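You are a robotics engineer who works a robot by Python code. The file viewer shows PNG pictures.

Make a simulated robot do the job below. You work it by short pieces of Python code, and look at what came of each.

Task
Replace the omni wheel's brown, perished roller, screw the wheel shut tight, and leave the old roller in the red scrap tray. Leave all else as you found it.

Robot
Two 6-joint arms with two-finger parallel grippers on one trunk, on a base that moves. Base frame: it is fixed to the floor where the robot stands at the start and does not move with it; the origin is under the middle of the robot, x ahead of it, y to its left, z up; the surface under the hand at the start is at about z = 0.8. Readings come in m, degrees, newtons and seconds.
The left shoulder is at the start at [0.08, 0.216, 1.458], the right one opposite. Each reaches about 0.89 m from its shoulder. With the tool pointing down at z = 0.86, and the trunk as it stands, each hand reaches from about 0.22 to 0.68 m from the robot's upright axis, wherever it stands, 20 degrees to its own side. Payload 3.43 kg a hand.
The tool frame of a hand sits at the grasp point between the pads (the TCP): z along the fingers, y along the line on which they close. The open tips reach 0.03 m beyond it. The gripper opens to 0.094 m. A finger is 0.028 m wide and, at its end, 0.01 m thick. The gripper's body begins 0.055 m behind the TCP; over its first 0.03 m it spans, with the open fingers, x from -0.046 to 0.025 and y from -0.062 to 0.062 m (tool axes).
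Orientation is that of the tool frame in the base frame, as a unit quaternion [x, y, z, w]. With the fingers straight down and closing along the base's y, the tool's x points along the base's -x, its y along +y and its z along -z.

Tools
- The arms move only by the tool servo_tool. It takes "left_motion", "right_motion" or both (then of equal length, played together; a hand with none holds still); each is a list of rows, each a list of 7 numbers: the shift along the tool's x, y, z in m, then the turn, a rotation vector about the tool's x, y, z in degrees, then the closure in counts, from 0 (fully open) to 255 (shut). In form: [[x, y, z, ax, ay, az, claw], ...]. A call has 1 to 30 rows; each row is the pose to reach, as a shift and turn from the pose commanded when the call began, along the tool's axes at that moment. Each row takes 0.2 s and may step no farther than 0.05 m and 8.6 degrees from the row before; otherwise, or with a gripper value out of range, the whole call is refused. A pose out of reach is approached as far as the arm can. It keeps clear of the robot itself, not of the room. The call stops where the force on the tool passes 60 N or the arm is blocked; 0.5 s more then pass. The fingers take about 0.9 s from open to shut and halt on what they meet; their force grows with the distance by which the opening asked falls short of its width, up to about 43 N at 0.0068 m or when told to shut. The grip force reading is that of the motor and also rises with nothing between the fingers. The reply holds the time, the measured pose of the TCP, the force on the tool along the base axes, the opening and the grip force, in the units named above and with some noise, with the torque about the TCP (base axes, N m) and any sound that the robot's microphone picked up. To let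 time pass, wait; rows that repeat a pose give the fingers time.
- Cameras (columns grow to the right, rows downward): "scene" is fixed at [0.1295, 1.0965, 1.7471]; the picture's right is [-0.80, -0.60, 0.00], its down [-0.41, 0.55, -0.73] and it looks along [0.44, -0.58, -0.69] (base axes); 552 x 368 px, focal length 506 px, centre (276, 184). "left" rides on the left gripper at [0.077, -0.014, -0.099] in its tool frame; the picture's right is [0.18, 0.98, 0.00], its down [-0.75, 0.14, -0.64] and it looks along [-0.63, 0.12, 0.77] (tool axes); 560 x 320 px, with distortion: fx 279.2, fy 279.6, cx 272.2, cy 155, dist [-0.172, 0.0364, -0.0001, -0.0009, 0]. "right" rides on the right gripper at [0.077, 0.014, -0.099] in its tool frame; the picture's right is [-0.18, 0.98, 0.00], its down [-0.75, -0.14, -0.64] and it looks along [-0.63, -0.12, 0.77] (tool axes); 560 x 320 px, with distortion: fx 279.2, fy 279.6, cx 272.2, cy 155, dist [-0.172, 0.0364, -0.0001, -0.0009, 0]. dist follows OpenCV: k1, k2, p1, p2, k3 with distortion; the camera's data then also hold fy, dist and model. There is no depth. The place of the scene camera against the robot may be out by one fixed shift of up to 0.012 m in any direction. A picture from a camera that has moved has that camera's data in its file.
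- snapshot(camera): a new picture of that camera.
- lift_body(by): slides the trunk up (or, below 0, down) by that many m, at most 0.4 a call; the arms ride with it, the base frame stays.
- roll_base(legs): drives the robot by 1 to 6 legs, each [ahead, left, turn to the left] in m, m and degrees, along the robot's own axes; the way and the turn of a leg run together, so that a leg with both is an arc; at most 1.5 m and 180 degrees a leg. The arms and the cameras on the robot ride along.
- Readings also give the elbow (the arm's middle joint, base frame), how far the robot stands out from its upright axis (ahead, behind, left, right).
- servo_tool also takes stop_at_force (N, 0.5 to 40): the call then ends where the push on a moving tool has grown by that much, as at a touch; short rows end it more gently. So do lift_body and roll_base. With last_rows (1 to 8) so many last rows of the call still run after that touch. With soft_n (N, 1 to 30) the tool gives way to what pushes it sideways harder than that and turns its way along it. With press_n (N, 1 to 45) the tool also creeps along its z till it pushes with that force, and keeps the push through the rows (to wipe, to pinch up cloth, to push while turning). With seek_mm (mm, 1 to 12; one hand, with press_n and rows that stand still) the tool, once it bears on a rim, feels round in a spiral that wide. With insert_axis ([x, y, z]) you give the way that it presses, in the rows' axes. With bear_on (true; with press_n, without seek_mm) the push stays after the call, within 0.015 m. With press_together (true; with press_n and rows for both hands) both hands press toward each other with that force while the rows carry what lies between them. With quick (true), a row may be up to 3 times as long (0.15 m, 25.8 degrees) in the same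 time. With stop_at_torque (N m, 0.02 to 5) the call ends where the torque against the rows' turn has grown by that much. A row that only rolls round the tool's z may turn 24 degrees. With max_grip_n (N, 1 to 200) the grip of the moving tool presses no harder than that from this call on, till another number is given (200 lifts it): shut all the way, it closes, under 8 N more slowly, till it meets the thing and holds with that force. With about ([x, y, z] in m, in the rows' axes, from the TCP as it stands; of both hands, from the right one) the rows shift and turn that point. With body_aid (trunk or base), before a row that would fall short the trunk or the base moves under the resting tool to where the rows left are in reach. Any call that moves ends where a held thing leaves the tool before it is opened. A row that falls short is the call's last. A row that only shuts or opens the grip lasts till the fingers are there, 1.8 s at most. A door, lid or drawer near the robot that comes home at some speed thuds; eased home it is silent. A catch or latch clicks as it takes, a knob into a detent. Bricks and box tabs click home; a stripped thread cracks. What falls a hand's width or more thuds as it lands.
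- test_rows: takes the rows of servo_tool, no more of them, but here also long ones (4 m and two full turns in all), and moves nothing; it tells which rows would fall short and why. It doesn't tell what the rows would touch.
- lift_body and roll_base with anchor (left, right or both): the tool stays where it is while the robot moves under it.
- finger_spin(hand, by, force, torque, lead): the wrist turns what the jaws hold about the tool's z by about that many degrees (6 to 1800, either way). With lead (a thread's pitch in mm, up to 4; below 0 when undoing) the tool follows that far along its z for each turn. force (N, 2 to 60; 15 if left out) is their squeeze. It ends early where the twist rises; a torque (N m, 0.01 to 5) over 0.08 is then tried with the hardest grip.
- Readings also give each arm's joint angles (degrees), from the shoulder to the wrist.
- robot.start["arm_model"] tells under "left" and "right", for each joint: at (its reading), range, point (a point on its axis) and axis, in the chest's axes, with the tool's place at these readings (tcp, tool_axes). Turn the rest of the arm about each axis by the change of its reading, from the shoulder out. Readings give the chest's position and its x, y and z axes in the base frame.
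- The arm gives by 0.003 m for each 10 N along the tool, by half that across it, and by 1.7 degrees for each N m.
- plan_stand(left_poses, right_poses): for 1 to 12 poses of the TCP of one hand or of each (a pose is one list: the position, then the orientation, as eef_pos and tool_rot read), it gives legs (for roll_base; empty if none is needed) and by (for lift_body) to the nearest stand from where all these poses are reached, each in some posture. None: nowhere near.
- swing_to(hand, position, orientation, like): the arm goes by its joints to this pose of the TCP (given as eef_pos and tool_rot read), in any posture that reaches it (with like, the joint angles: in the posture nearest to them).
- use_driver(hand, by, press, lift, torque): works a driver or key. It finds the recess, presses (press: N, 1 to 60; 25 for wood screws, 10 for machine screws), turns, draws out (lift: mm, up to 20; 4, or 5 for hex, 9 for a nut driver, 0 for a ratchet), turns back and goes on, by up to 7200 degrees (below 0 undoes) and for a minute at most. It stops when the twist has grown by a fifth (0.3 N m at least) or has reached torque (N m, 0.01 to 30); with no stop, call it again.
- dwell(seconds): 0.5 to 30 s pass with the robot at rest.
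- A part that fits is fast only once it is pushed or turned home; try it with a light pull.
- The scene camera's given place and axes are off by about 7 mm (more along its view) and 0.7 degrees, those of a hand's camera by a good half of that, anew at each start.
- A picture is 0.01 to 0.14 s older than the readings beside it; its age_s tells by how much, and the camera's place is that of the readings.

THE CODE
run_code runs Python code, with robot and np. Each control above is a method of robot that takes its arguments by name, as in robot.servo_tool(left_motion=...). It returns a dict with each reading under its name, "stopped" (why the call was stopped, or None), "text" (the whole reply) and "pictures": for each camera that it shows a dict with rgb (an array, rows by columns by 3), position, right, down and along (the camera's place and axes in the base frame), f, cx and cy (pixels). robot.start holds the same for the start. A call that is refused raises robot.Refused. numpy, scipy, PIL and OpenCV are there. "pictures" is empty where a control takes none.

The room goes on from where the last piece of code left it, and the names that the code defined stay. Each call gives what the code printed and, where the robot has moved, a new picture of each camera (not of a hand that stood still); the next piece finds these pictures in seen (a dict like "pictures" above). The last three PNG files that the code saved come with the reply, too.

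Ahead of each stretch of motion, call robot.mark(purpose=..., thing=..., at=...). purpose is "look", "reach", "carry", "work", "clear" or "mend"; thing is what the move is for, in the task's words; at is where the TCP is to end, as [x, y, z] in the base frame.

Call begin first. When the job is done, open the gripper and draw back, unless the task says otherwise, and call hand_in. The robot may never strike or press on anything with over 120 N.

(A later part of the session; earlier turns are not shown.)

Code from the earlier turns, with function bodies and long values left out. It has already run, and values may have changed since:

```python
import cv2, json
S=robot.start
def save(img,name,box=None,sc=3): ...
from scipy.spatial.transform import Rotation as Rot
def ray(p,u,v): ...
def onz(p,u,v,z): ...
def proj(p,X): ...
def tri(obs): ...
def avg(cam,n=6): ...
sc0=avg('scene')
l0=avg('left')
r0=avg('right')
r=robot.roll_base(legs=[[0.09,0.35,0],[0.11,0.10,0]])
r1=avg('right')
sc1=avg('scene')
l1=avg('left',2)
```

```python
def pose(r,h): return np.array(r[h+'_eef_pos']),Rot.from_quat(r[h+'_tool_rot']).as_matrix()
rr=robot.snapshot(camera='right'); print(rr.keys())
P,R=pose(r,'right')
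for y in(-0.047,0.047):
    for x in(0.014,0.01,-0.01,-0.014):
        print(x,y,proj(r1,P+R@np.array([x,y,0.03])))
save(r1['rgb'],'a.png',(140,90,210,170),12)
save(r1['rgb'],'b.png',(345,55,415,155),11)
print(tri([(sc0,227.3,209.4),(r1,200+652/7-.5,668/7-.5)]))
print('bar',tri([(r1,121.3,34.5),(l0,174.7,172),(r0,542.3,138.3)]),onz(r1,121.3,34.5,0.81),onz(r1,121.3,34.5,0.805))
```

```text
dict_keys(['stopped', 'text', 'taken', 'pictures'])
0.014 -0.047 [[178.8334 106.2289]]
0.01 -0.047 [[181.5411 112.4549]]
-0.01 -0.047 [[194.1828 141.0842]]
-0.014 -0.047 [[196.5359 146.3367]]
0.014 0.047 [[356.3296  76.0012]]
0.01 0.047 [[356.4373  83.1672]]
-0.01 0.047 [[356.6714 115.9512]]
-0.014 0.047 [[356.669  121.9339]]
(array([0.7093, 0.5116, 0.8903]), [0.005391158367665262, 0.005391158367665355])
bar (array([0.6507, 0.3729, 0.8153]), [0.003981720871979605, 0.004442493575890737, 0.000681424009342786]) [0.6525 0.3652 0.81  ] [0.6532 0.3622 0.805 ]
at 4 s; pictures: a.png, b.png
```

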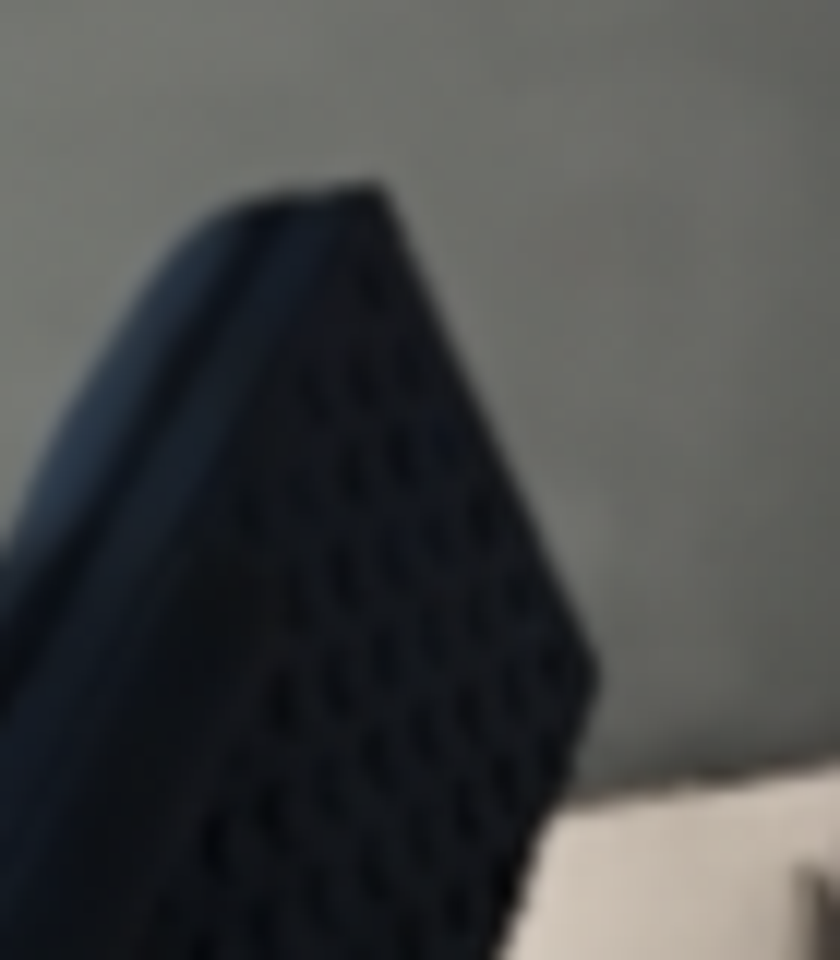

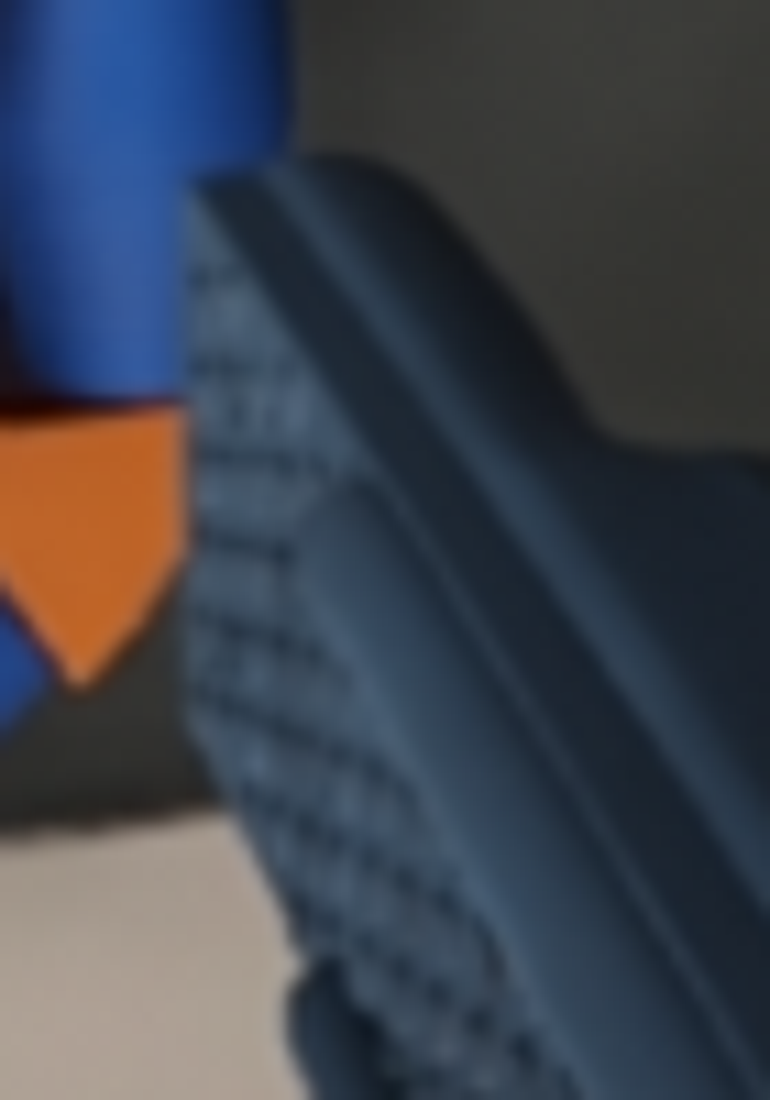

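```python
from scipy.optimize import least_squares
save(l1['rgb']*2,'a.png',(140,55,210,155),11)
save(l1['rgb'].clip(0,127)*2,'a.png',(140,55,210,155),11)
save(l1['rgb'].clip(0,127)*2,'b.png',(335,90,405,170),12)
obsR=np.array([(171.9,105.1),(190.1,146.7),(361.9,71.2),(362.0,120.6)])-0.5
pts=np.array([(0.014,-0.047,0.03),(-0.014,-0.047,0.03),(0.014,0.047,0.03),(-0.014,0.047,0.03)])
f=lambda t:(proj(r1,P+(pts+t)@R.T)-obsR).ravel()
s=least_squares(f,np.zeros(3));print(s.x,s.fun)
Pl,Rl=pose(r,'left')
print(proj(l1,Pl+pts@Rl.T))
print('cam in tool R',R.T@(r1['position']-P),R.T@r1['right'],R.T@r1['down'],R.T@r1['along'])
print('cam in tool L',Rl.T@(l1['position']-Pl),Rl.T@l1['right'],Rl.T@l1['down'],Rl.T@l1['along'])
```

```text
[ 0.0063  0.0005 -0.0082] [-0.5862 -0.9241  0.8129  0.4067  0.0242  0.1421 -0.2209  0.4094]
[[183.8429  74.4331]
 [183.9144 120.3111]
 [360.6528 104.3693]
 [343.567  144.5132]]
cam in tool R [ 0.078   0.0157 -0.0991] [-0.1834  0.983  -0.0027] [-0.7516 -0.1419 -0.6441] [-0.6336 -0.116   0.765 ]
cam in tool L [ 0.0778 -0.0135 -0.1005] [0.1833 0.983  0.0004] [-0.7528  0.1407 -0.643 ] [-0.6321  0.1175  0.7659]
at 4 s; pictures: a.png, b.png
```

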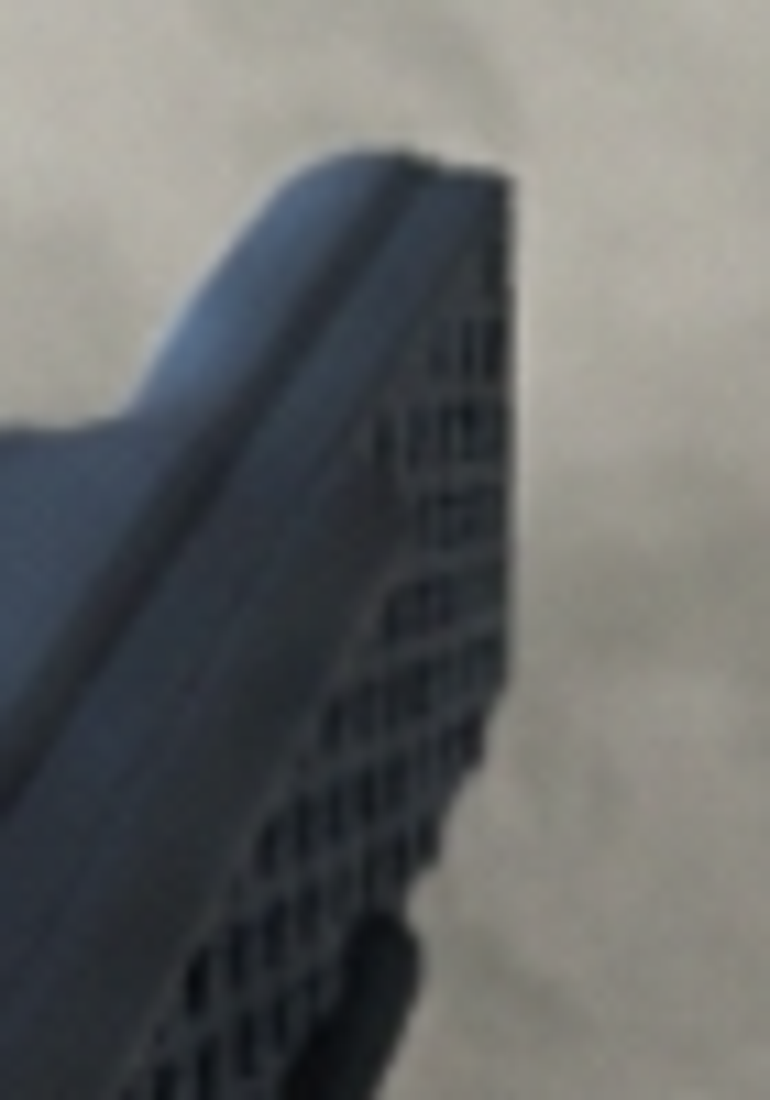

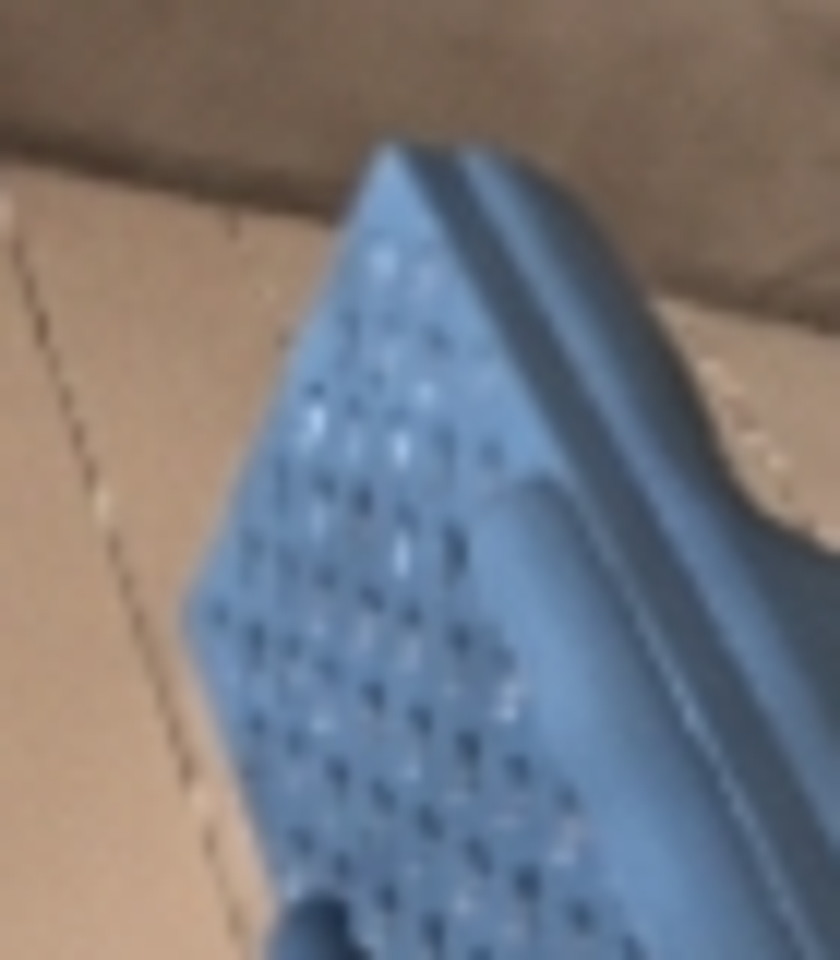

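```python
for i in range(3):
    q=robot.snapshot(camera='right');p=q['pictures']['right'];print(p['position'],p['right'],p['along'])
print(q['text'],q['taken'])
print(r['pictures']['right']['position'] if r['pictures'] else None, seen['right']['position'])
obsL=np.array([(186.8,70.9),(186.4,116.8),(367.3,101.7),(350.3,141.5)])-0.5
f=lambda t:(proj(l1,Pl+(pts+t)@Rl.T)-obsL).ravel()
s=least_squares(f,np.zeros(3));print(s.x,s.fun)
for nm,rr_,pp in(('start',S,S['pictures']),('now',r,seen)):
  for h in('left','right'):
    P_,R_=pose(rr_,h);p=pp[h]
    print(nm,h,R_.T@(p['position']-P_),R_.T@p['right'],R_.T@p['along'])
```

```text
[0.613  0.5131 1.0606] [0.1814 0.9834 0.    ] [ 0.6308 -0.1163 -0.7673]
[0.613  0.5131 1.0606] [0.1814 0.9834 0.    ] [ 0.6308 -0.1163 -0.7673]
[0.613  0.5131 1.0606] [0.1814 0.9834 0.    ] [ 0.6308 -0.1163 -0.7673]
taken 
None [0.613  0.5131 1.0606]
[ 0.0037  0.0018 -0.0018] [ 0.1702 -0.8762  0.2949  0.6381  0.1981 -0.5224 -0.7469  0.916 ]
start left [ 0.0775 -0.0136 -0.0993] [0.1844 0.9828 0.0006] [-0.6317  0.1181  0.7662]
start right [ 0.0771  0.017  -0.0986] [-0.185   0.9828 -0.001 ] [-0.6332 -0.1185  0.7649]
now left [ 0.0778 -0.0135 -0.1005] [0.1833 0.983  0.0004] [-0.6321  0.1175  0.7659]
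now right [ 0.078   0.0157 -0.0991] [-0.1834  0.983  -0.0027] [-0.6336 -0.116   0.765 ]
at 4 s; pictures: none, as the robot has not moved
```

```python
def camR(p): return np.stack([p['right'],p['down'],p['along']],1)
def ortho(M):
    U,_,V=np.linalg.svd(M);return U@V
MOUNT={'right':(np.array([0.0775,0.0160,-0.099]),ortho(np.array([[-0.1843,0.9829,0],[-0.7528,-0.1412,-0.6428],[-0.6318,-0.1185,0.766]]).T)),
       'left':(np.array([0.0775,-0.0138,-0.0995]),ortho(np.array([[0.1843,0.9829,0],[-0.7528,0.1412,-0.6428],[-0.6318,0.1185,0.766]]).T))}
def toolof(p,h):
    t,M=MOUNT[h];R=ortho(camR(p))@M.T
    return np.array(p['position'])-R@t,R
def corr(p,c):
    q=dict(p);Rc=ortho(camR(p))
    q['position']=np.array(p['position'])+Rc@c[:3]
    R2=Rc@Rot.from_rotvec(c[3:6]).as_matrix()
    q['right'],q['down'],q['along']=R2.T
    return q
def blob(p,u,v,rad=5,fn=lambda a:a[...,0]-a[...,2],th=0.4):
    a=fn(p['rgb'].astype(float));x0,y0=int(round(u)),int(round(v))
    w=a[max(y0-rad,0):y0+rad+1,max(x0-rad,0):x0+rad+1];w=w-np.median(w);w=np.clip(w-th*w.max(),0,None)
    from scipy import ndimage as ni
    lab,n=ni.label(w>0);yy,xx=np.mgrid[:w.shape[0],:w.shape[1]];yy=yy+max(y0-rad,0);xx=xx+max(x0-rad,0)
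    best=min(range(1,n+1),key=lambda k:np.min((xx[lab==k]-u)**2+(yy[lab==k]-v)**2))
    w=w*(lab==best)
    return (w*xx).sum()/w.sum(),(w*yy).sum()/w.sum()
c7=lambda x,y:(200+x/7-.5,y/7-.5); c14=lambda x,y:(195+x/14-.5,188+y/14-.5)
bars_sc=[(170+x/6-.5,100+y/6-.5) for x,y in[(665,638),(693,614),(725,583),(752,561),(783,529),(808,508),(838,478),(862,457),(892,428),(915,408)]]
bars_r1=[(x/5-.5,y/5-.5) for x,y in[(607,175),(523,199),(418,232),(343,255),(250,286),(184,308),(100,336),(40,356)]]
bars_r0=[(300+x/5-.5,80+y/5-.5) for x,y in[(1212,291),(1153,300),(1075,312),(1014,322),(932,334),(869,344)]]
bars_l0={0:(1049/6-.5,90+492/6-.5),8:(433/6-.5,90+393/6-.5),9:(372/6-.5,90+382/6-.5)}
bars_sc=[blob(sc0,*b,rad=4) for b in bars_sc];bars_r1=[blob(r1,*b,rad=11) for b in bars_r1];bars_r0=[blob(r0,*b,rad=8) for b in bars_r0];bars_l0={k:blob(l0,*b,rad=7) for k,b in bars_l0.items()}
print(np.array(bars_sc).T,np.array(bars_r1).T,np.array(bars_r0).T,bars_l0)
# spoke corners: (spoke index k (angle=yaw+60k), side +-1)
W_r1={(0,1):c7(803,980),(0,-1):c7(598,1010),(1,-1):c7(1065,822),(2,-1):c7(1188,305),(2,1):c7(1045,88),(4,-1):c7(118,250),(4,1):c7(57,483),(5,-1):c7(152,790),(5,1):c7(308,932)}
W_sc={(0,1):c14(160,283),(0,-1):c14(255,207),(1,-1):c14(93,452),(1,1):c14(135,560),(2,-1):c14(303,678),(2,1):c14(468,688),(3,-1):c14(680,618),(3,1):c14(785,520),(4,-1):c14(828,355),(4,1):c14(778,258),(5,-1):c14(613,155),(5,1):c14(460,143)}
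def unpack(x):
    return dict(sc=x[0:6],right=x[6:12],left=x[12:18],w=x[18:25],bar=x[25:31],gap=x[31])
def wpt(w,k,s):
    a=w[3]+np.radians(60*k)+s*w[5];return np.array([w[0]+w[4]*np.cos(a),w[1]+w[4]*np.sin(a),w[2]])
def bpt(b,i): return np.array([b[0]+b[5]*(i//2),b[1]-b[3]*(i//2)-b[4]*(i%2),b[2]])
extra=[]
def res(x):
    d=unpack(x);o=[]
    C=corr(sc0,d['sc']);R0=corr(r0,d['right']);R1=corr(r1,d['right']);L0=corr(l0,d['left'])
    for k,uv in W_r1.items():o+=list((proj(R1,wpt(d['w'],*k))[0]-uv)/0.6)
    for k,uv in W_sc.items():o+=list((proj(C,wpt(d['w'],*k))[0]-uv)/0.5)
    top=np.array([d['w'][0],d['w'][1],d['w'][6]])
    o+=list((proj(R1,top)[0]-c7(652,671))/0.5)+list((proj(C,top)[0]-c14(451,300))/0.4)
    for i,uv in enumerate(bars_sc):o+=list((proj(C,bpt(d['bar'],i))[0]-uv)/0.4)
    for i,uv in enumerate(bars_r1):o+=list((proj(R1,bpt(d['bar'],i))[0]-uv)/1.0)
    for i,uv in enumerate(bars_r0):o+=list((proj(R0,bpt(d['bar'],i))[0]-uv)/1.0)
    for i,uv in bars_l0.items():o+=list((proj(L0,bpt(d['bar'],i))[0]-uv)/1.0)
    tp=pts+np.array([0,1,0])*np.sign(pts[:,1:2])*d['gap']
    for p,h,ob in((r1,'right',obsR),(l0,'left',obsL)):
        P_,R_=toolof(p,h);o+=list(((proj(corr(p,d[h]),P_+tp@R_.T)-ob)/0.6).ravel())
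    for fn in extra:o+=list(fn(d))
    o+=list(d['sc']/np.array([.007,.007,.012,.012,.012,.012]))
    for h in('left','right'):o+=list(d[h]/np.array([.003,.003,.006,.006,.006,.006]))
    o+=[d['gap']/0.001]
    return np.array(o)
x0=np.r_[np.zeros(18),[0.71,0.512,0.855,0,0.062,0.2,0.885],[0.655,0.37,0.81,0.04,0.018,0],0]
s=least_squares(res,x0,x_scale=0.01);D=unpack(s.x);print(D,np.sqrt(np.mean(s.fun**2)))
cov=np.linalg.inv(s.jac.T@s.jac);print(unpack(np.sqrt(np.diag(cov))))
print(np.round(s.fun,1))
```

```text
[[280.4444 285.0693 290.6077 294.8183 299.9125 304.0333 309.0372 312.8832
  318.0059 321.6179]
 [205.9276 202.0399 196.8577 193.0428 187.8514 184.1371 179.2009 175.6119
  170.941  167.3451]] [[120.6746 103.9979  82.8021  68.0609  49.2412  36.1597  19.1684   7.2454]
 [ 34.2991  39.4268  45.7384  50.7295  56.8448  61.5007  67.0111  71.2809]] [[541.3414 529.6421 514.117  502.169  485.8076 473.206 ]
 [137.9383 139.6803 142.0027 143.938  146.1286 148.186 ]] {0: (np.float64(174.3562091503268), np.float64(171.66666666666666)), 8: (np.float64(71.60768412656209), np.float64(155.2009438978995)), 9: (np.float64(61.4749286289437), np.float64(153.64446233804262))}
{'sc': array([ 0.0059, -0.0008,  0.006 , -0.007 ,  0.001 , -0.0031]), 'right': array([0.0003, 0.0003, 0.0066, 0.0008, 0.0022, 0.0051]), 'left': array([-0.0012,  0.0021, -0.0013, -0.003 , -0.007 ,  0.0006]), 'w': array([ 0.7071,  0.5107,  0.8603, -0.0121,  0.0621,  0.2149,  0.887 ]), 'bar': array([ 0.6547,  0.3703,  0.8127,  0.042 ,  0.0181, -0.0004]), 'gap': np.float64(0.0012504042648792235)} 0.47921101368259733
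{'sc': array([0.0053, 0.0055, 0.0073, 0.0043, 0.0043, 0.0041]), 'right': array([0.0005, 0.0007, 0.0012, 0.0042, 0.0027, 0.0013]), 'left': array([0.0006, 0.0007, 0.0013, 0.004 , 0.0031, 0.0026]), 'w': array([0.0011, 0.0003, 0.0022, 0.0028, 0.0006, 0.0024, 0.0021]), 'bar': array([0.0009, 0.0009, 0.0012, 0.0003, 0.0005, 0.0002]), 'gap': np.float64(0.0004036114923495543)}
[ 0.6  0.7 -0.4  0.5 -0.1 -0.5 -0.8 -0.1  1.1  0.9 -0.6 -0.2 -0.4  0.7
  0.2 -0.8  0.3 -0.8 -1.7  0.9 -0.2 -0.7  0.2 -0.1  0.6  0.2  0.6 -1.3
 -0.2 -0.3  0.8  0.3  0.6  0.7 -0.1  0.7 -0.5 -0.3 -0.6  0.7  0.1  0.2
  0.1 -0.3  0.4 -0.6  0.6  0.2 -0.4 -0.2 -0.2 -0.2 -0.6 -0.5  0.2  0.
 -0.2 -0.1  0.3  0.2  0.2  0.1 -0.   0.1  0.1  0.3  0.  -0.2 -0.  -0.1
  0.1 -0.1  0.  -0.   0.2 -0.1  0.  -0.1  0.2 -0.1 -0.  -0.1  0.2 -0.3
  0.1 -0.   0.  -0.  -0.1  0.1 -0.   0.3 -0.2  0.4 -0.3 -0.1 -0.2  0.2
 -0.2  0.1 -0.9  0.   0.9  0.5 -0.   0.5 -0.1 -1.  -0.2 -0.2  0.5  0.1
  0.2 -0.3 -0.5  0.5  0.8 -0.1  0.5 -0.6  0.1 -0.3 -0.4  0.7 -0.2 -0.5
 -1.2  0.1  0.1  0.1  1.1  0.1  0.4  0.8  1.3]
at 4 s; pictures: none, as the robot has not moved
```

```python
CR=D['right'].copy();CL=D['left'].copy();CS=D['sc'].copy()
R1=corr(r1,CR);C=corr(sc0,CS)
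W=D['w'][:2].copy()
for xy in[(612,382),(790,445),(468,497)]:
    X=onz(R1,*c7(*xy),0.8603);print('hub base',X,np.linalg.norm(X[:2]-W),np.degrees(np.arctan2(*(X[:2]-W)[::-1])))
for z in(0.87,0.872,0.874,0.876):
  for xy in[(618,418),(797,490),(470,540)]:
    X=onz(R1,*c7(*xy),z);print('hub top',X,np.linalg.norm(X[:2]-W))
for xy in[(510,690),(797,660),(640,538),(660,800),(718,545),(565,560),(520,620)]:
    X=onz(R1,*c7(*xy),0.887);print('nut top',X,np.linalg.norm(X[:2]-W),np.degrees(np.arctan2(*(X[:2]-W)[::-1])))
for z in(0.872,0.875,0.877,0.879):
  for xy in[(635,492),(705,497),(560,515)]:
    X=onz(R1,*c7(*xy),z);print('nut bottom',X,np.linalg.norm(X[:2]-W),np.degrees(np.arctan2(*(X[:2]-W)[::-1])))
print('TCP',toolof(r1,'right'),toolof(l1,'left'))
print('mat corner',tri([(corr(l0,CL),11.5,115.5),(corr(r0,CR),350,122.5)]))
print('roller',tri([(C,327.5,158.3),(corr(l0,CL),40.7,156.3)]))
for uv,uv2 in[((170+645/6,100+398/6),(72,143)),((170+503/6,100+322/6),None),((170+668/6,100+190/6),(42,204)),((170+808/6,100+255/6),(0,160))]:
    if uv2: print('tray',tri([(C,*uv),(R1,*uv2)]))
    else: print(onz(C,*uv,0.835))
```

```text
hub base [0.6878 0.5112 0.8603] 0.01928813406922173 178.76890579769238
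hub base [0.6977 0.5284 0.8603] 0.019967449890350108 117.92272007615597
hub base [0.6974 0.4943 0.8603] 0.019087354528891882 -120.35495217041283
hub top [0.688  0.5112 0.87  ] 0.019059134547853875
hub top [0.6986 0.5278 0.87  ] 0.01903852476158747
hub top [0.6981 0.4945 0.87  ] 0.01860140130014629
hub top [0.6873 0.5112 0.872 ] 0.019819825205412596
hub top [0.6977 0.5276 0.872 ] 0.019300484990438346
hub top [0.6972 0.4947 0.872 ] 0.01887067086450565
hub top [0.6865 0.5113 0.874 ] 0.020580516866068422
hub top [0.6969 0.5275 0.874 ] 0.019599356787677102
hub top [0.6963 0.4949 0.874 ] 0.019177536759206904
hub top [0.6858 0.5113 0.876 ] 0.021341209422557374
hub top [0.696  0.5273 0.876 ] 0.01993347992627401
hub top [0.6955 0.4951 0.876 ] 0.019520225975940355
nut top [0.7067 0.4969 0.887 ] 0.013864839420248935 -91.49595776489849
nut top [0.7085 0.5246 0.887 ] 0.013958091865815469 84.1765801590265
nut top [0.6934 0.5116 0.887 ] 0.013750911817392759 176.52442597752483
nut top [0.7217 0.5094 0.887 ] 0.014689668444207346 -5.111176867145951
nut top [0.6953 0.5186 0.887 ] 0.01413718686864255 146.27198302404767
nut top [0.6943 0.5044 0.887 ] 0.014288023301098143 -153.64452220040343
nut top [0.6996 0.4992 0.887 ] 0.013791202710252769 -123.05091243630775
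nut bottom [0.6952 0.5117 0.872 ] 0.011974617694256402 175.30591724349307
nut bottom [0.6969 0.5185 0.872 ] 0.01280021937864541 142.71620057841025
nut bottom [0.6962 0.504  0.872 ] 0.012786555855892457 -148.17465397497006
nut bottom [0.6939 0.5117 0.875 ] 0.013241357678140492 175.6918123897453
nut bottom [0.6956 0.5184 0.875 ] 0.013801934677915979 146.29938547546422
nut bottom [0.6949 0.5041 0.875 ] 0.013828821263526884 -151.48419991531196
nut bottom [0.693  0.5117 0.877 ] 0.014086134678909408 175.91051081135603
nut bottom [0.6947 0.5183 0.877 ] 0.014496240747361284 148.40779452869108
nut bottom [0.6941 0.5042 0.877 ] 0.014546208501416033 -153.42295198975324
nut bottom [0.6922 0.5118 0.879 ] 0.014931093683658228 176.1044592644307
nut bottom [0.6939 0.5183 0.879 ] 0.0152083698953127 150.32114652986783
nut bottom [0.6932 0.5043 0.879 ] 0.01527867643830643 -155.1776675073281
TCP (array([0.6904, 0.4974, 0.9614]), array([[-1.    , -0.003 , -0.0019],
       [-0.003 ,  1.    ,  0.0003],
       [ 0.0019,  0.0003, -1.    ]])) (array([0.6199, 0.9349, 1.0125]), array([[-1.    , -0.001 ,  0.0003],
       [-0.001 ,  1.    , -0.0004],
       [-0.0003, -0.0004, -1.    ]]))
mat corner (array([0.5938, 0.1128, 0.8066]), [0.0008475444880489059, 0.0008475444880487777])
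roller (array([0.6552, 0.1525, 0.8231]), [2.783484157347128e-05, 2.7834841573499536e-05])
tray (array([0.7375, 0.2754, 0.8382]), [0.0019236992431630414, 0.0019236992431628916])
[0.8214 0.2721 0.835 ]
tray (array([0.8236, 0.1454, 0.8342]), [0.002527953399086541, 0.002527953399086935])
tray (array([0.7441, 0.1383, 0.829 ]), [0.002172311142686342, 0.0021723111426863225])
at 4 s; pictures: none, as the robot has not moved
```

```python
from scipy.spatial.transform import Slerp
from scipy.interpolate import PchipInterpolator, CubicSpline
def down(yaw=0.0):
    return Rot.from_euler('z',yaw,degrees=True).as_matrix()@np.diag([-1.,1,-1])
def cnt(w): return float(np.clip(255*(1-w/0.094),0,255))
def tcp(h):
    return toolof(robot.snapshot(camera=h)['pictures'][h],h)
def yawof(R): return np.degrees(np.arctan2(-R[0,1],R[1,1]))
CLAW={'left':0.,'right':0.}
def rows(h,wps,n=None,claw=None,v=0.03,cfrac=(0,1),start=None):
    """wps: list of (pos,R); smooth path through them; claw: final count"""
    P0,R0=start if start is not None else tcp(h)
    Ps=np.array([P0]+[np.array(w[0],float) for w in wps]);Rs=[R0]+[w[1] for w in wps]
    rv=np.array([Rot.from_matrix(R0.T@R).as_rotvec(degrees=True) for R in Rs])
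    seg=np.maximum(np.linalg.norm(np.diff(Ps,axis=0),axis=1),np.linalg.norm(np.diff(rv,axis=0),axis=1)/8.6*0.045)+1e-6
    s=np.r_[0,np.cumsum(seg)];L=s[-1]
    fp=PchipInterpolator(s,Ps);fr=PchipInterpolator(s,rv)
    if n is None:n=max(3,int(np.ceil(1.3*L/v)))
    while True:
        t=np.arange(1,n+1)/n;e=0.55*(3*t**2-2*t**3)+0.45*t
        p=(fp(e*L)-P0)@R0;q=fr(e*L)
        dp=np.linalg.norm(np.diff(np.r_[np.zeros((1,3)),p],axis=0),axis=1).max()
        dq=np.linalg.norm(np.diff(np.r_[np.zeros((1,3)),q],axis=0),axis=1).max()
        if dp<0.048 and dq<8.4:break
        n+=1
    c0=CLAW[h];c1=c0 if claw is None else claw
    c=c0+(c1-c0)*np.clip((t-cfrac[0])/(cfrac[1]-cfrac[0]),0,1)
    return [[*map(float,p[i]),*map(float,q[i]),int(round(c[i]))] for i in range(n)]
def run(left=None,right=None,**kw):
    a={}
    if left is not None and right is not None:
        n=max(len(left),len(right));left=left+[left[-1]]*(n-len(left));right=right+[right[-1]]*(n-len(right))
    if left is not None:a['left_motion']=left;CLAW['left']=left[-1][6]
    if right is not None:a['right_motion']=right;CLAW['right']=right[-1][6]
    r=robot.servo_tool(**a,**kw);show(r,[h for h,m in(('left',left),('right',right)) if m is not None]);return r
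def show(r,hs=('left','right')):
    print('t',r['time'],'stopped',r['stopped'],{k:v for k,v in r.items() if 'sound' in k or 'mean' in k})
    for h in hs:
        P_,R_=tcp(h)
        print(h,'pos',P_,'read',r[h+'_eef_pos'],'yaw %.1f'%yawof(R_),'z',R_[:,2],'F',r[h+'_force'],'T',r[h+'_torque'],'open',r[h+'_opening'],'grip',r[h+'_grip_force'],'q',r[h+'_joint angles'])
robot.mark(purpose="reach",thing="omni wheel's thumb nut",at=[0.707,0.511,0.906])
m=rows('right',[([W[0],W[1],0.926],down(11))],n=5,claw=cnt(0.046))
print(robot.test_rows(right_motion=m)['text'])
r=run(right=m)
r2=avg('right',4)
save(r2['rgb'],'a.png',(170,0,390,160),6)
```

```text
every row is in reach
t 5.5 stopped None {}
right pos [0.7072 0.5072 0.9266] read [0.7058, 0.5088, 0.9267] yaw 10.9 z [ 0.     -0.0011 -1.    ] F [0.7, 0.4, -0.6] T [-0.01, 0.0, -0.02] open 0.0463 grip 0.1 q [-32.6, 24.8, 0.0, 69.6, 0.0, -94.3, 21.8]
at 5 s; pictures: scene, right, a.png
```

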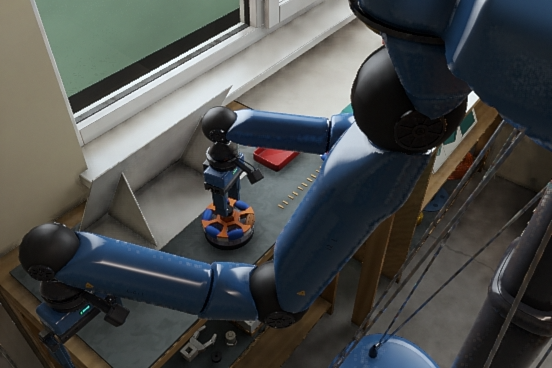

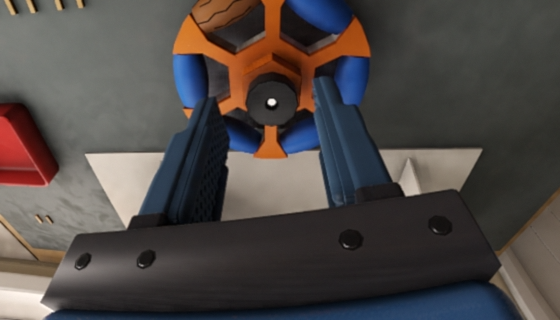

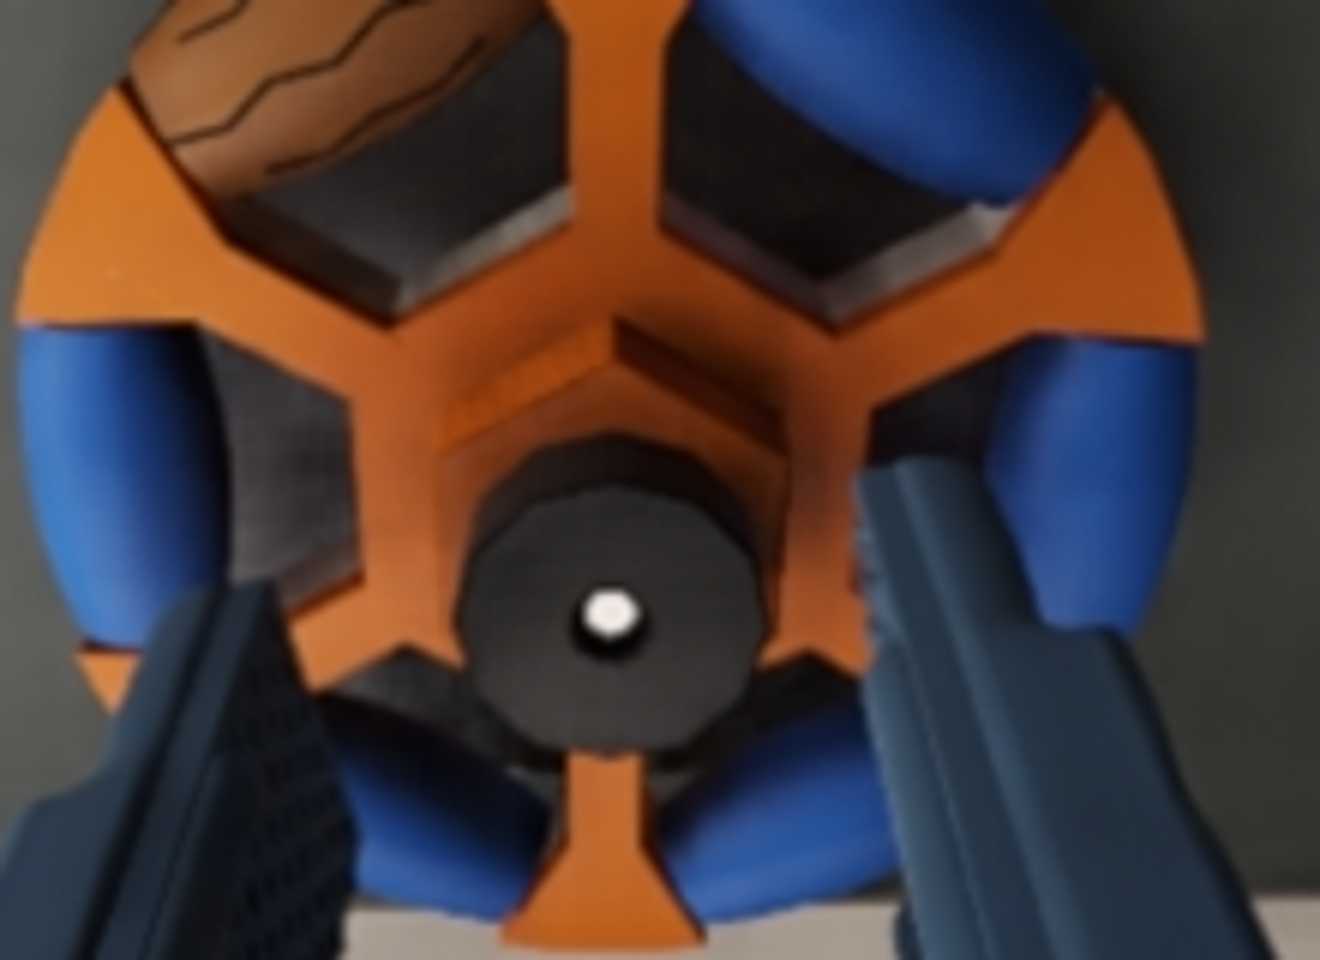

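```python
c6=lambda x,y:(170+x/6-.5,y/6-.5)
W_r2={(0,-1):c6(498,943),(0,1):c6(708,943),(2,-1):c6(1205,342),(2,1):c6(1110,95),(4,-1):c6(118,85),(4,1):c6(16,322),(5,-1):c6(74,653)}
def ex1(d):
    o=[];R2=corr(r2,d['right'])
    for k,uv in W_r2.items():o+=list((proj(R2,wpt(d['w'],*k))[0]-uv)/0.6)
    o+=list((proj(R2,[d['w'][0],d['w'][1],d['w'][6]])[0]-c6(611,621))/0.5)
    P_,R_=toolof(r2,'right');g=0.0463/2+d['gap']
    tp=np.array([(0.014,-g,0.03),(0.014,g,0.03)])
    o+=list(((proj(R2,P_+tp@R_.T)-np.array([c6(275,580),c6(858,472)]))/0.6).ravel())
    return o
extra=[ex1]
s=least_squares(res,s.x,x_scale=0.01);D=unpack(s.x);print(D,np.sqrt(np.mean(s.fun**2)))
print(np.round(ex1(D),1))
cov=np.linalg.inv(s.jac.T@s.jac);print(unpack(np.sqrt(np.diag(cov))))
print(r['text'])
```

```text
{'sc': array([ 0.0051,  0.0012,  0.0002, -0.0051,  0.001 , -0.0049]), 'right': array([ 0.0013, -0.0018,  0.0092, -0.0107, -0.0046,  0.0028]), 'left': array([-0.0003,  0.0017,  0.0008, -0.0032, -0.0121,  0.0002]), 'w': array([ 0.7105,  0.509 ,  0.856 , -0.0126,  0.0628,  0.2157,  0.8823]), 'bar': array([ 0.6572,  0.3683,  0.8101,  0.0423,  0.0183, -0.0005]), 'gap': np.float64(0.00048329461659611325)} 0.83525799266515
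[ 1.6 -1.6  1.9 -0.9  1.6 -0.7  2.7  0.3 -0.3 -0.7  1.   0.6  2.5 -1.1
  0.9 -0.4 -0.9 -1.3 -1.6  0.3]
{'sc': array([0.0053, 0.0055, 0.0066, 0.0042, 0.0042, 0.0039]), 'right': array([0.0004, 0.0005, 0.0009, 0.0028, 0.0023, 0.0012]), 'left': array([0.0005, 0.0006, 0.0009, 0.0038, 0.0029, 0.0026]), 'w': array([0.0009, 0.0002, 0.0017, 0.0021, 0.0005, 0.0017, 0.0016]), 'bar': array([0.0007, 0.0008, 0.0009, 0.0003, 0.0005, 0.0002]), 'gap': np.float64(0.00026706084142201774)}
time: 5.5
left_eef_pos: [0.6194, 0.9322, 1.0123]
left_tool_rot: [-0.001, 1.0, 0.001, 0.0]
left_force: [-0.4, 0.6, -0.8]
left_torque: [-0.01, -0.02, 0.02]
left_opening: 0.0941
left_grip_force: 0.0
left_joint angles: [38.0, 14.7, 0.0, 100.6, 0.0, -115.1, -38.0]
left_elbow: [0.3828, 0.7445, 1.1126]
right_eef_pos: [0.7058, 0.5088, 0.9267]
right_tool_rot: [-0.095, 0.995, -0.001, 0.0]
right_force: [0.7, 0.4, -0.6]
right_torque: [-0.01, 0.0, -0.02]
right_opening: 0.0463
right_grip_force: 0.1
right_joint angles: [-32.6, 24.8, 0.0, 69.6, 0.0, -94.3, 21.8]
right_elbow: [0.4397, 0.3353, 1.1431]
right joints allow a turn about the tool's z of: [150.0, -190.0]
trunk travel left (down, up): [-0.789, 0.051]
robot x, y, heading: [0.1995, 0.4515, 0.1]
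stands out: [0.559, 0.392, 0.543, 0.372]
chest position: [0.201, 0.4512, 1.4568]
chest axes: [[1.0, 0.0024, -0.0006], [-0.0024, 1.0, -0.0004], [0.0005, 0.0004, 1.0]]
at 5 s; pictures: none, as the robot has not moved
```

```python
r1_orig=dict(r1);r2_orig=dict(r2)
def res2(x):
    global r1
    r1=dict(r1_orig);r1['position']=r1_orig['position']+x[32:35]
    return np.r_[res(x[:32]),x[32:35]/np.array([0.002,0.002,0.001])]
s2=least_squares(res2,np.r_[s.x,0,0,0],x_scale=0.01);D=unpack(s2.x);print(D,s2.x[32:],np.sqrt(np.mean(s2.fun**2)))
print(np.round(ex1(D),1))
cov=np.linalg.inv(s2.jac.T@s2.jac);print(unpack(np.sqrt(np.diag(cov))))
```

```text
{'sc': array([ 0.0063, -0.0011,  0.0092, -0.0065,  0.001 , -0.0012]), 'right': array([0.0002, 0.0003, 0.0068, 0.0014, 0.0017, 0.0072]), 'left': array([-0.0008,  0.0019, -0.001 , -0.0039, -0.009 ,  0.0002]), 'w': array([ 0.708 ,  0.5088,  0.8599, -0.0151,  0.0621,  0.2155,  0.8865]), 'bar': array([ 0.6551,  0.3694,  0.8132,  0.0419,  0.0181, -0.0005]), 'gap': np.float64(0.0011477248419598813)} [ 0.0008 -0.0019 -0.0002] 0.5232057724975715
[ 0.1 -0.4  0.5  0.1 -0.4 -0.6  0.7  0.7 -0.9 -0.6 -0.   0.7  1.1 -0.4
 -0.1  0.  -1.  -0.4 -0.5  0.4]
{'sc': array([0.0053, 0.0055, 0.0073, 0.0043, 0.0042, 0.004 ]), 'right': array([0.0004, 0.0006, 0.001 , 0.0035, 0.0025, 0.0014]), 'left': array([0.0006, 0.0007, 0.001 , 0.0039, 0.0031, 0.0026]), 'w': array([0.0009, 0.0002, 0.0018, 0.0022, 0.0006, 0.0017, 0.0017]), 'bar': array([0.0008, 0.0008, 0.0011, 0.0003, 0.0005, 0.0002]), 'gap': np.float64(0.0002881410215486202)}
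at 5 s; pictures: none, as the robot has not moved
```

```python
CR=D['right'].copy();CL=D['left'].copy();CS=D['sc'].copy();W=D['w'][:2].copy()
m=rows('right',[([W[0],W[1],0.9062],down(11))],n=4,claw=cnt(0.038))
r=run(right=m,stop_at_force=8)
r3=avg('right',3)
save(r3['rgb'],'a.png',(170,0,390,160),6)
R3=corr(r3,CR);print(proj(R3,[W[0],W[1],0.8865])*6-np.array([170*6-3,-3]))
```

```text
t 7.3 stopped None {}
right pos [0.7083 0.5099 0.9053] read [0.7067, 0.5109, 0.9046] yaw 10.9 z [-0.0038 -0.0008 -1.    ] F [0.2, -0.7, -0.8] T [-0.03, 0.01, 0.01] open 0.0383 grip 0.0 q [-32.7, 25.6, 0.0, 64.5, 0.0, -90.1, 21.9]
[[576.8975 741.7389]]
at 7 s; pictures: scene, right, a.png
```

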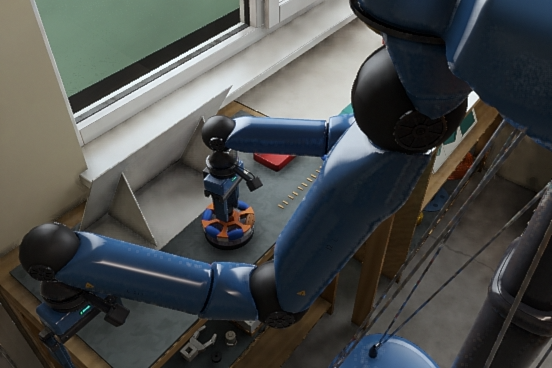

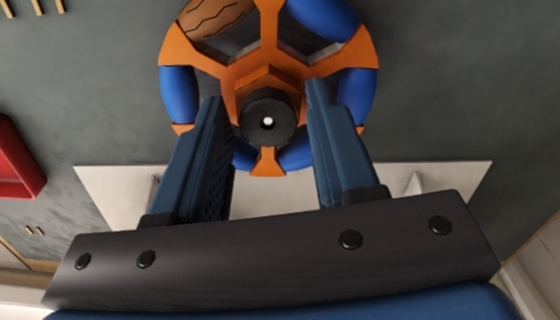

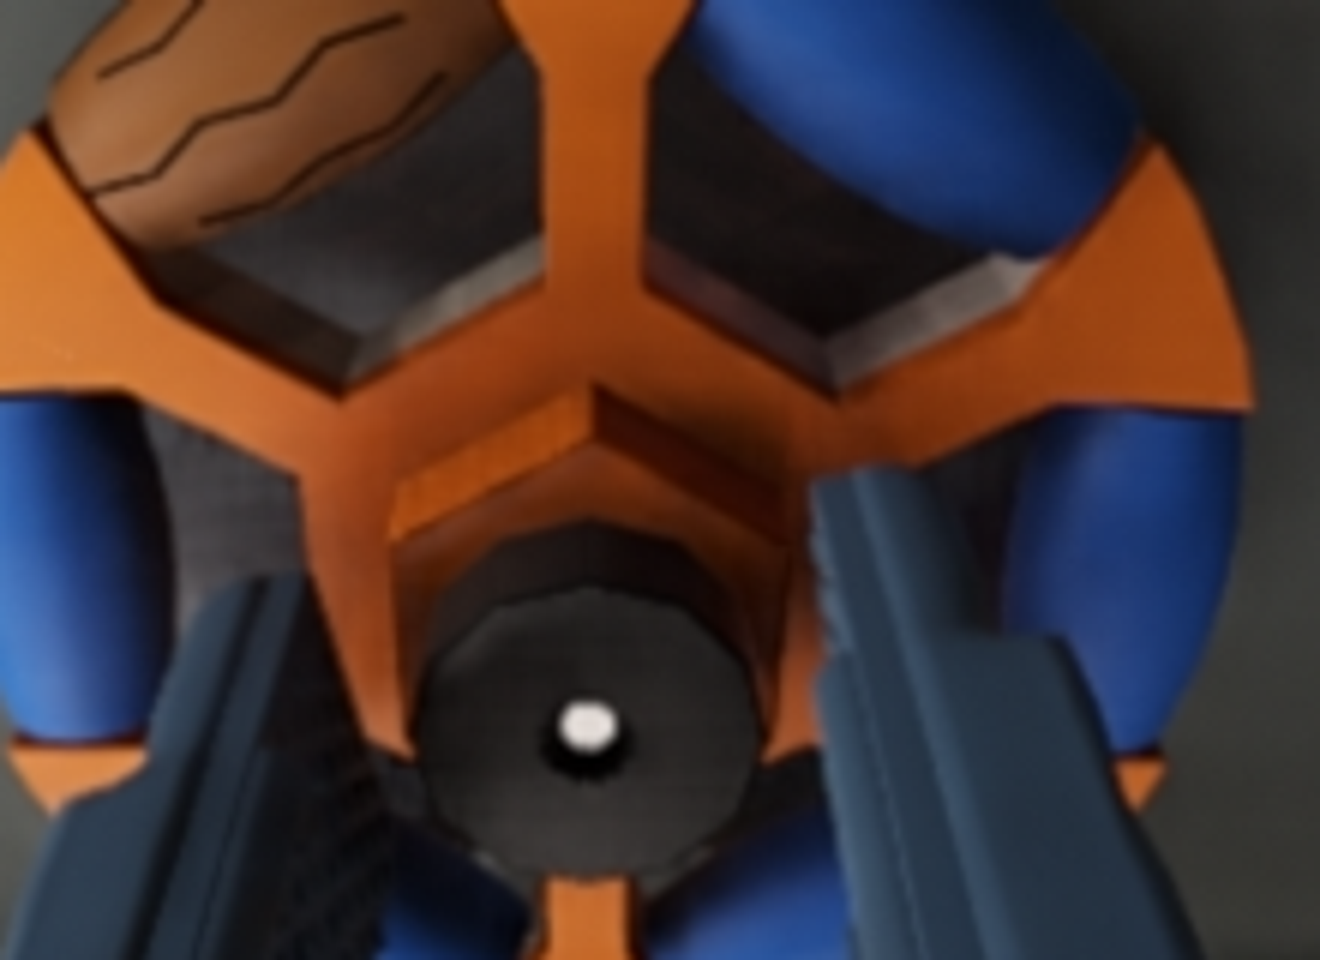

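```python
robot.mark(purpose="work",thing="omni wheel's thumb nut",at=[0.708,0.509,0.906])
r=run(right=[[0,0,0,0,0,0,255]])
r=run(right=[[0,0,0,0,0,a,255] for a in(-4,-10,-16,-20)])
print(r['text'])
r4=avg('right',3)
save(r4['rgb'],'a.png',(140,0,400,190),5)
R4=corr(r4,CR)
for k in[(0,-1),(0,1),(2,-1),(2,1),(4,-1),(4,1)]:print(k,(proj(R4,wpt(D['w'],*k))-[139.5,-.5])*5)
```

```text
t 7.8 stopped None {'left_mean force': [0.35, 0.24, -0.1], 'right_mean force': [0.5, 0.35, 0.12]}
right pos [0.7082 0.5098 0.9053] read [0.7067, 0.5109, 0.9046] yaw 10.9 z [-0.0033 -0.0004 -1.    ] F [0.6, 0.4, 1.2] T [0.03, -0.01, 0.0] open 0.0275 grip 42.7 q [-32.7, 25.5, 0.0, 64.6, 0.0, -90.2, 21.9]
t 9.1 stopped None {}
right pos [0.7087 0.5104 0.9058] read [0.7066, 0.5108, 0.9047] yaw 31.4 z [-0.0002  0.0007 -1.    ] F [-1.5, 0.7, -0.5] T [-0.06, 0.02, 0.04] open 0.0257 grip 43.1 q [-32.7, 25.5, 0.0, 64.7, 0.0, -90.1, 1.5]
time: 9.1
left_eef_pos: [0.6191, 0.9319, 1.0127]
left_tool_rot: [-0.001, 1.0, 0.001, 0.0]
left_force: [0.0, -0.7, -0.6]
left_torque: [-0.01, -0.01, -0.02]
left_opening: 0.0941
left_grip_force: 0.0
left_joint angles: [38.0, 14.7, 0.0, 100.6, 0.0, -115.1, -38.0]
left_elbow: [0.3801, 0.7434, 1.1146]
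right_eef_pos: [0.7066, 0.5108, 0.9047]
right_tool_rot: [-0.271, 0.963, -0.001, 0.001]
right_force: [-1.5, 0.7, -0.5]
right_torque: [-0.06, 0.02, 0.04]
right_opening: 0.0257
right_grip_force: 43.1
right_joint angles: [-32.7, 25.5, 0.0, 64.7, 0.0, -90.1, 1.5]
right_elbow: [0.4379, 0.3384, 1.145]
right joints allow a turn about the tool's z of: [170.0, -170.0]
trunk travel left (down, up): [-0.789, 0.051]
robot x, y, heading: [0.1995, 0.4515, 0.1]
stands out: [0.56, 0.392, 0.543, 0.372]
chest position: [0.2006, 0.4507, 1.4568]
chest axes: [[1.0, 0.0024, -0.0002], [-0.0024, 1.0, -0.0001], [0.0002, 0.0001, 1.0]]
(0, -1) [[382.2596 823.9742]]
(0, 1) [[568.1759 875.3991]]
(2, -1) [[1166.9234  512.56  ]]
(2, 1) [[1179.9097  294.4272]]
(4, -1) [[323.812  -54.5057]]
(4, 1) [[137.2838 134.4086]]
at 9 s; pictures: scene, right, a.png
```

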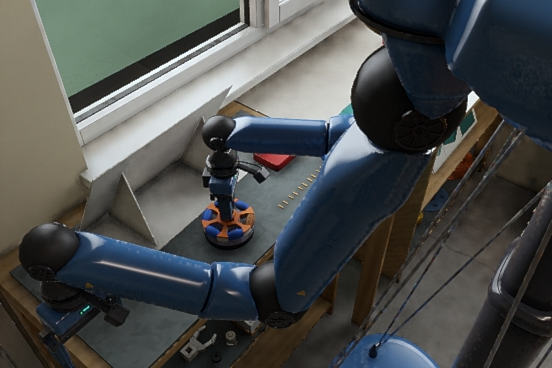

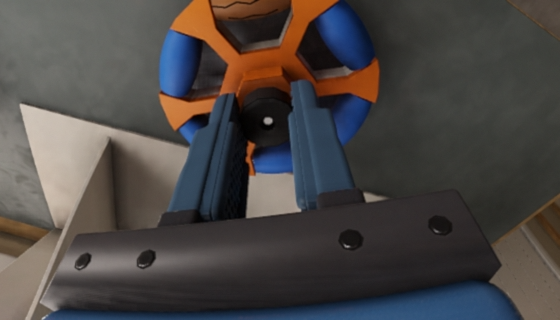

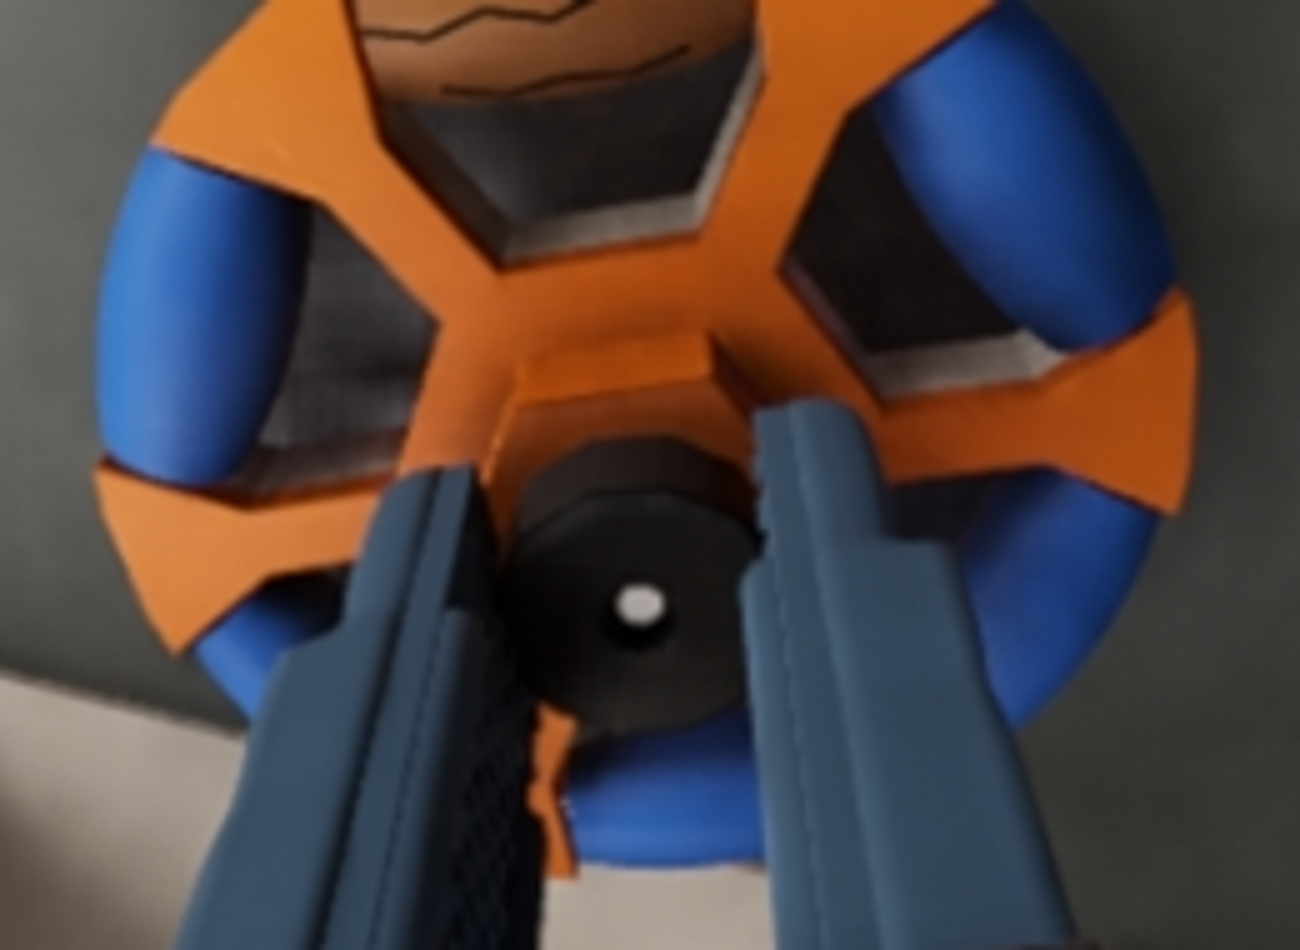

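```python
def unwrap(p,z,cen,half=0.02,n=800,gain=1.0):
    g=np.linspace(-half,half,n);X,Y=np.meshgrid(g,g,indexing='ij')
    # picture: up = +x, left = +y
    P_=np.stack([cen[0]-X,cen[1]-Y,np.full_like(X,z)],-1).reshape(-1,3)
    uv=proj(p,P_).reshape(n,n,2).astype(np.float32)
    im=cv2.remap(p['rgb'].astype(np.float32),uv[...,0],uv[...,1],cv2.INTER_CUBIC)
    return np.clip(im*gain,0,255)
a=unwrap(R3,0.8865,W,n=600,gain=2.5);b=unwrap(R4,0.8865,W,n=600,gain=2.5)
save(np.concatenate([a,b],1),'a.png',None,1)
```

```text
at 9 s; pictures: a.png
```

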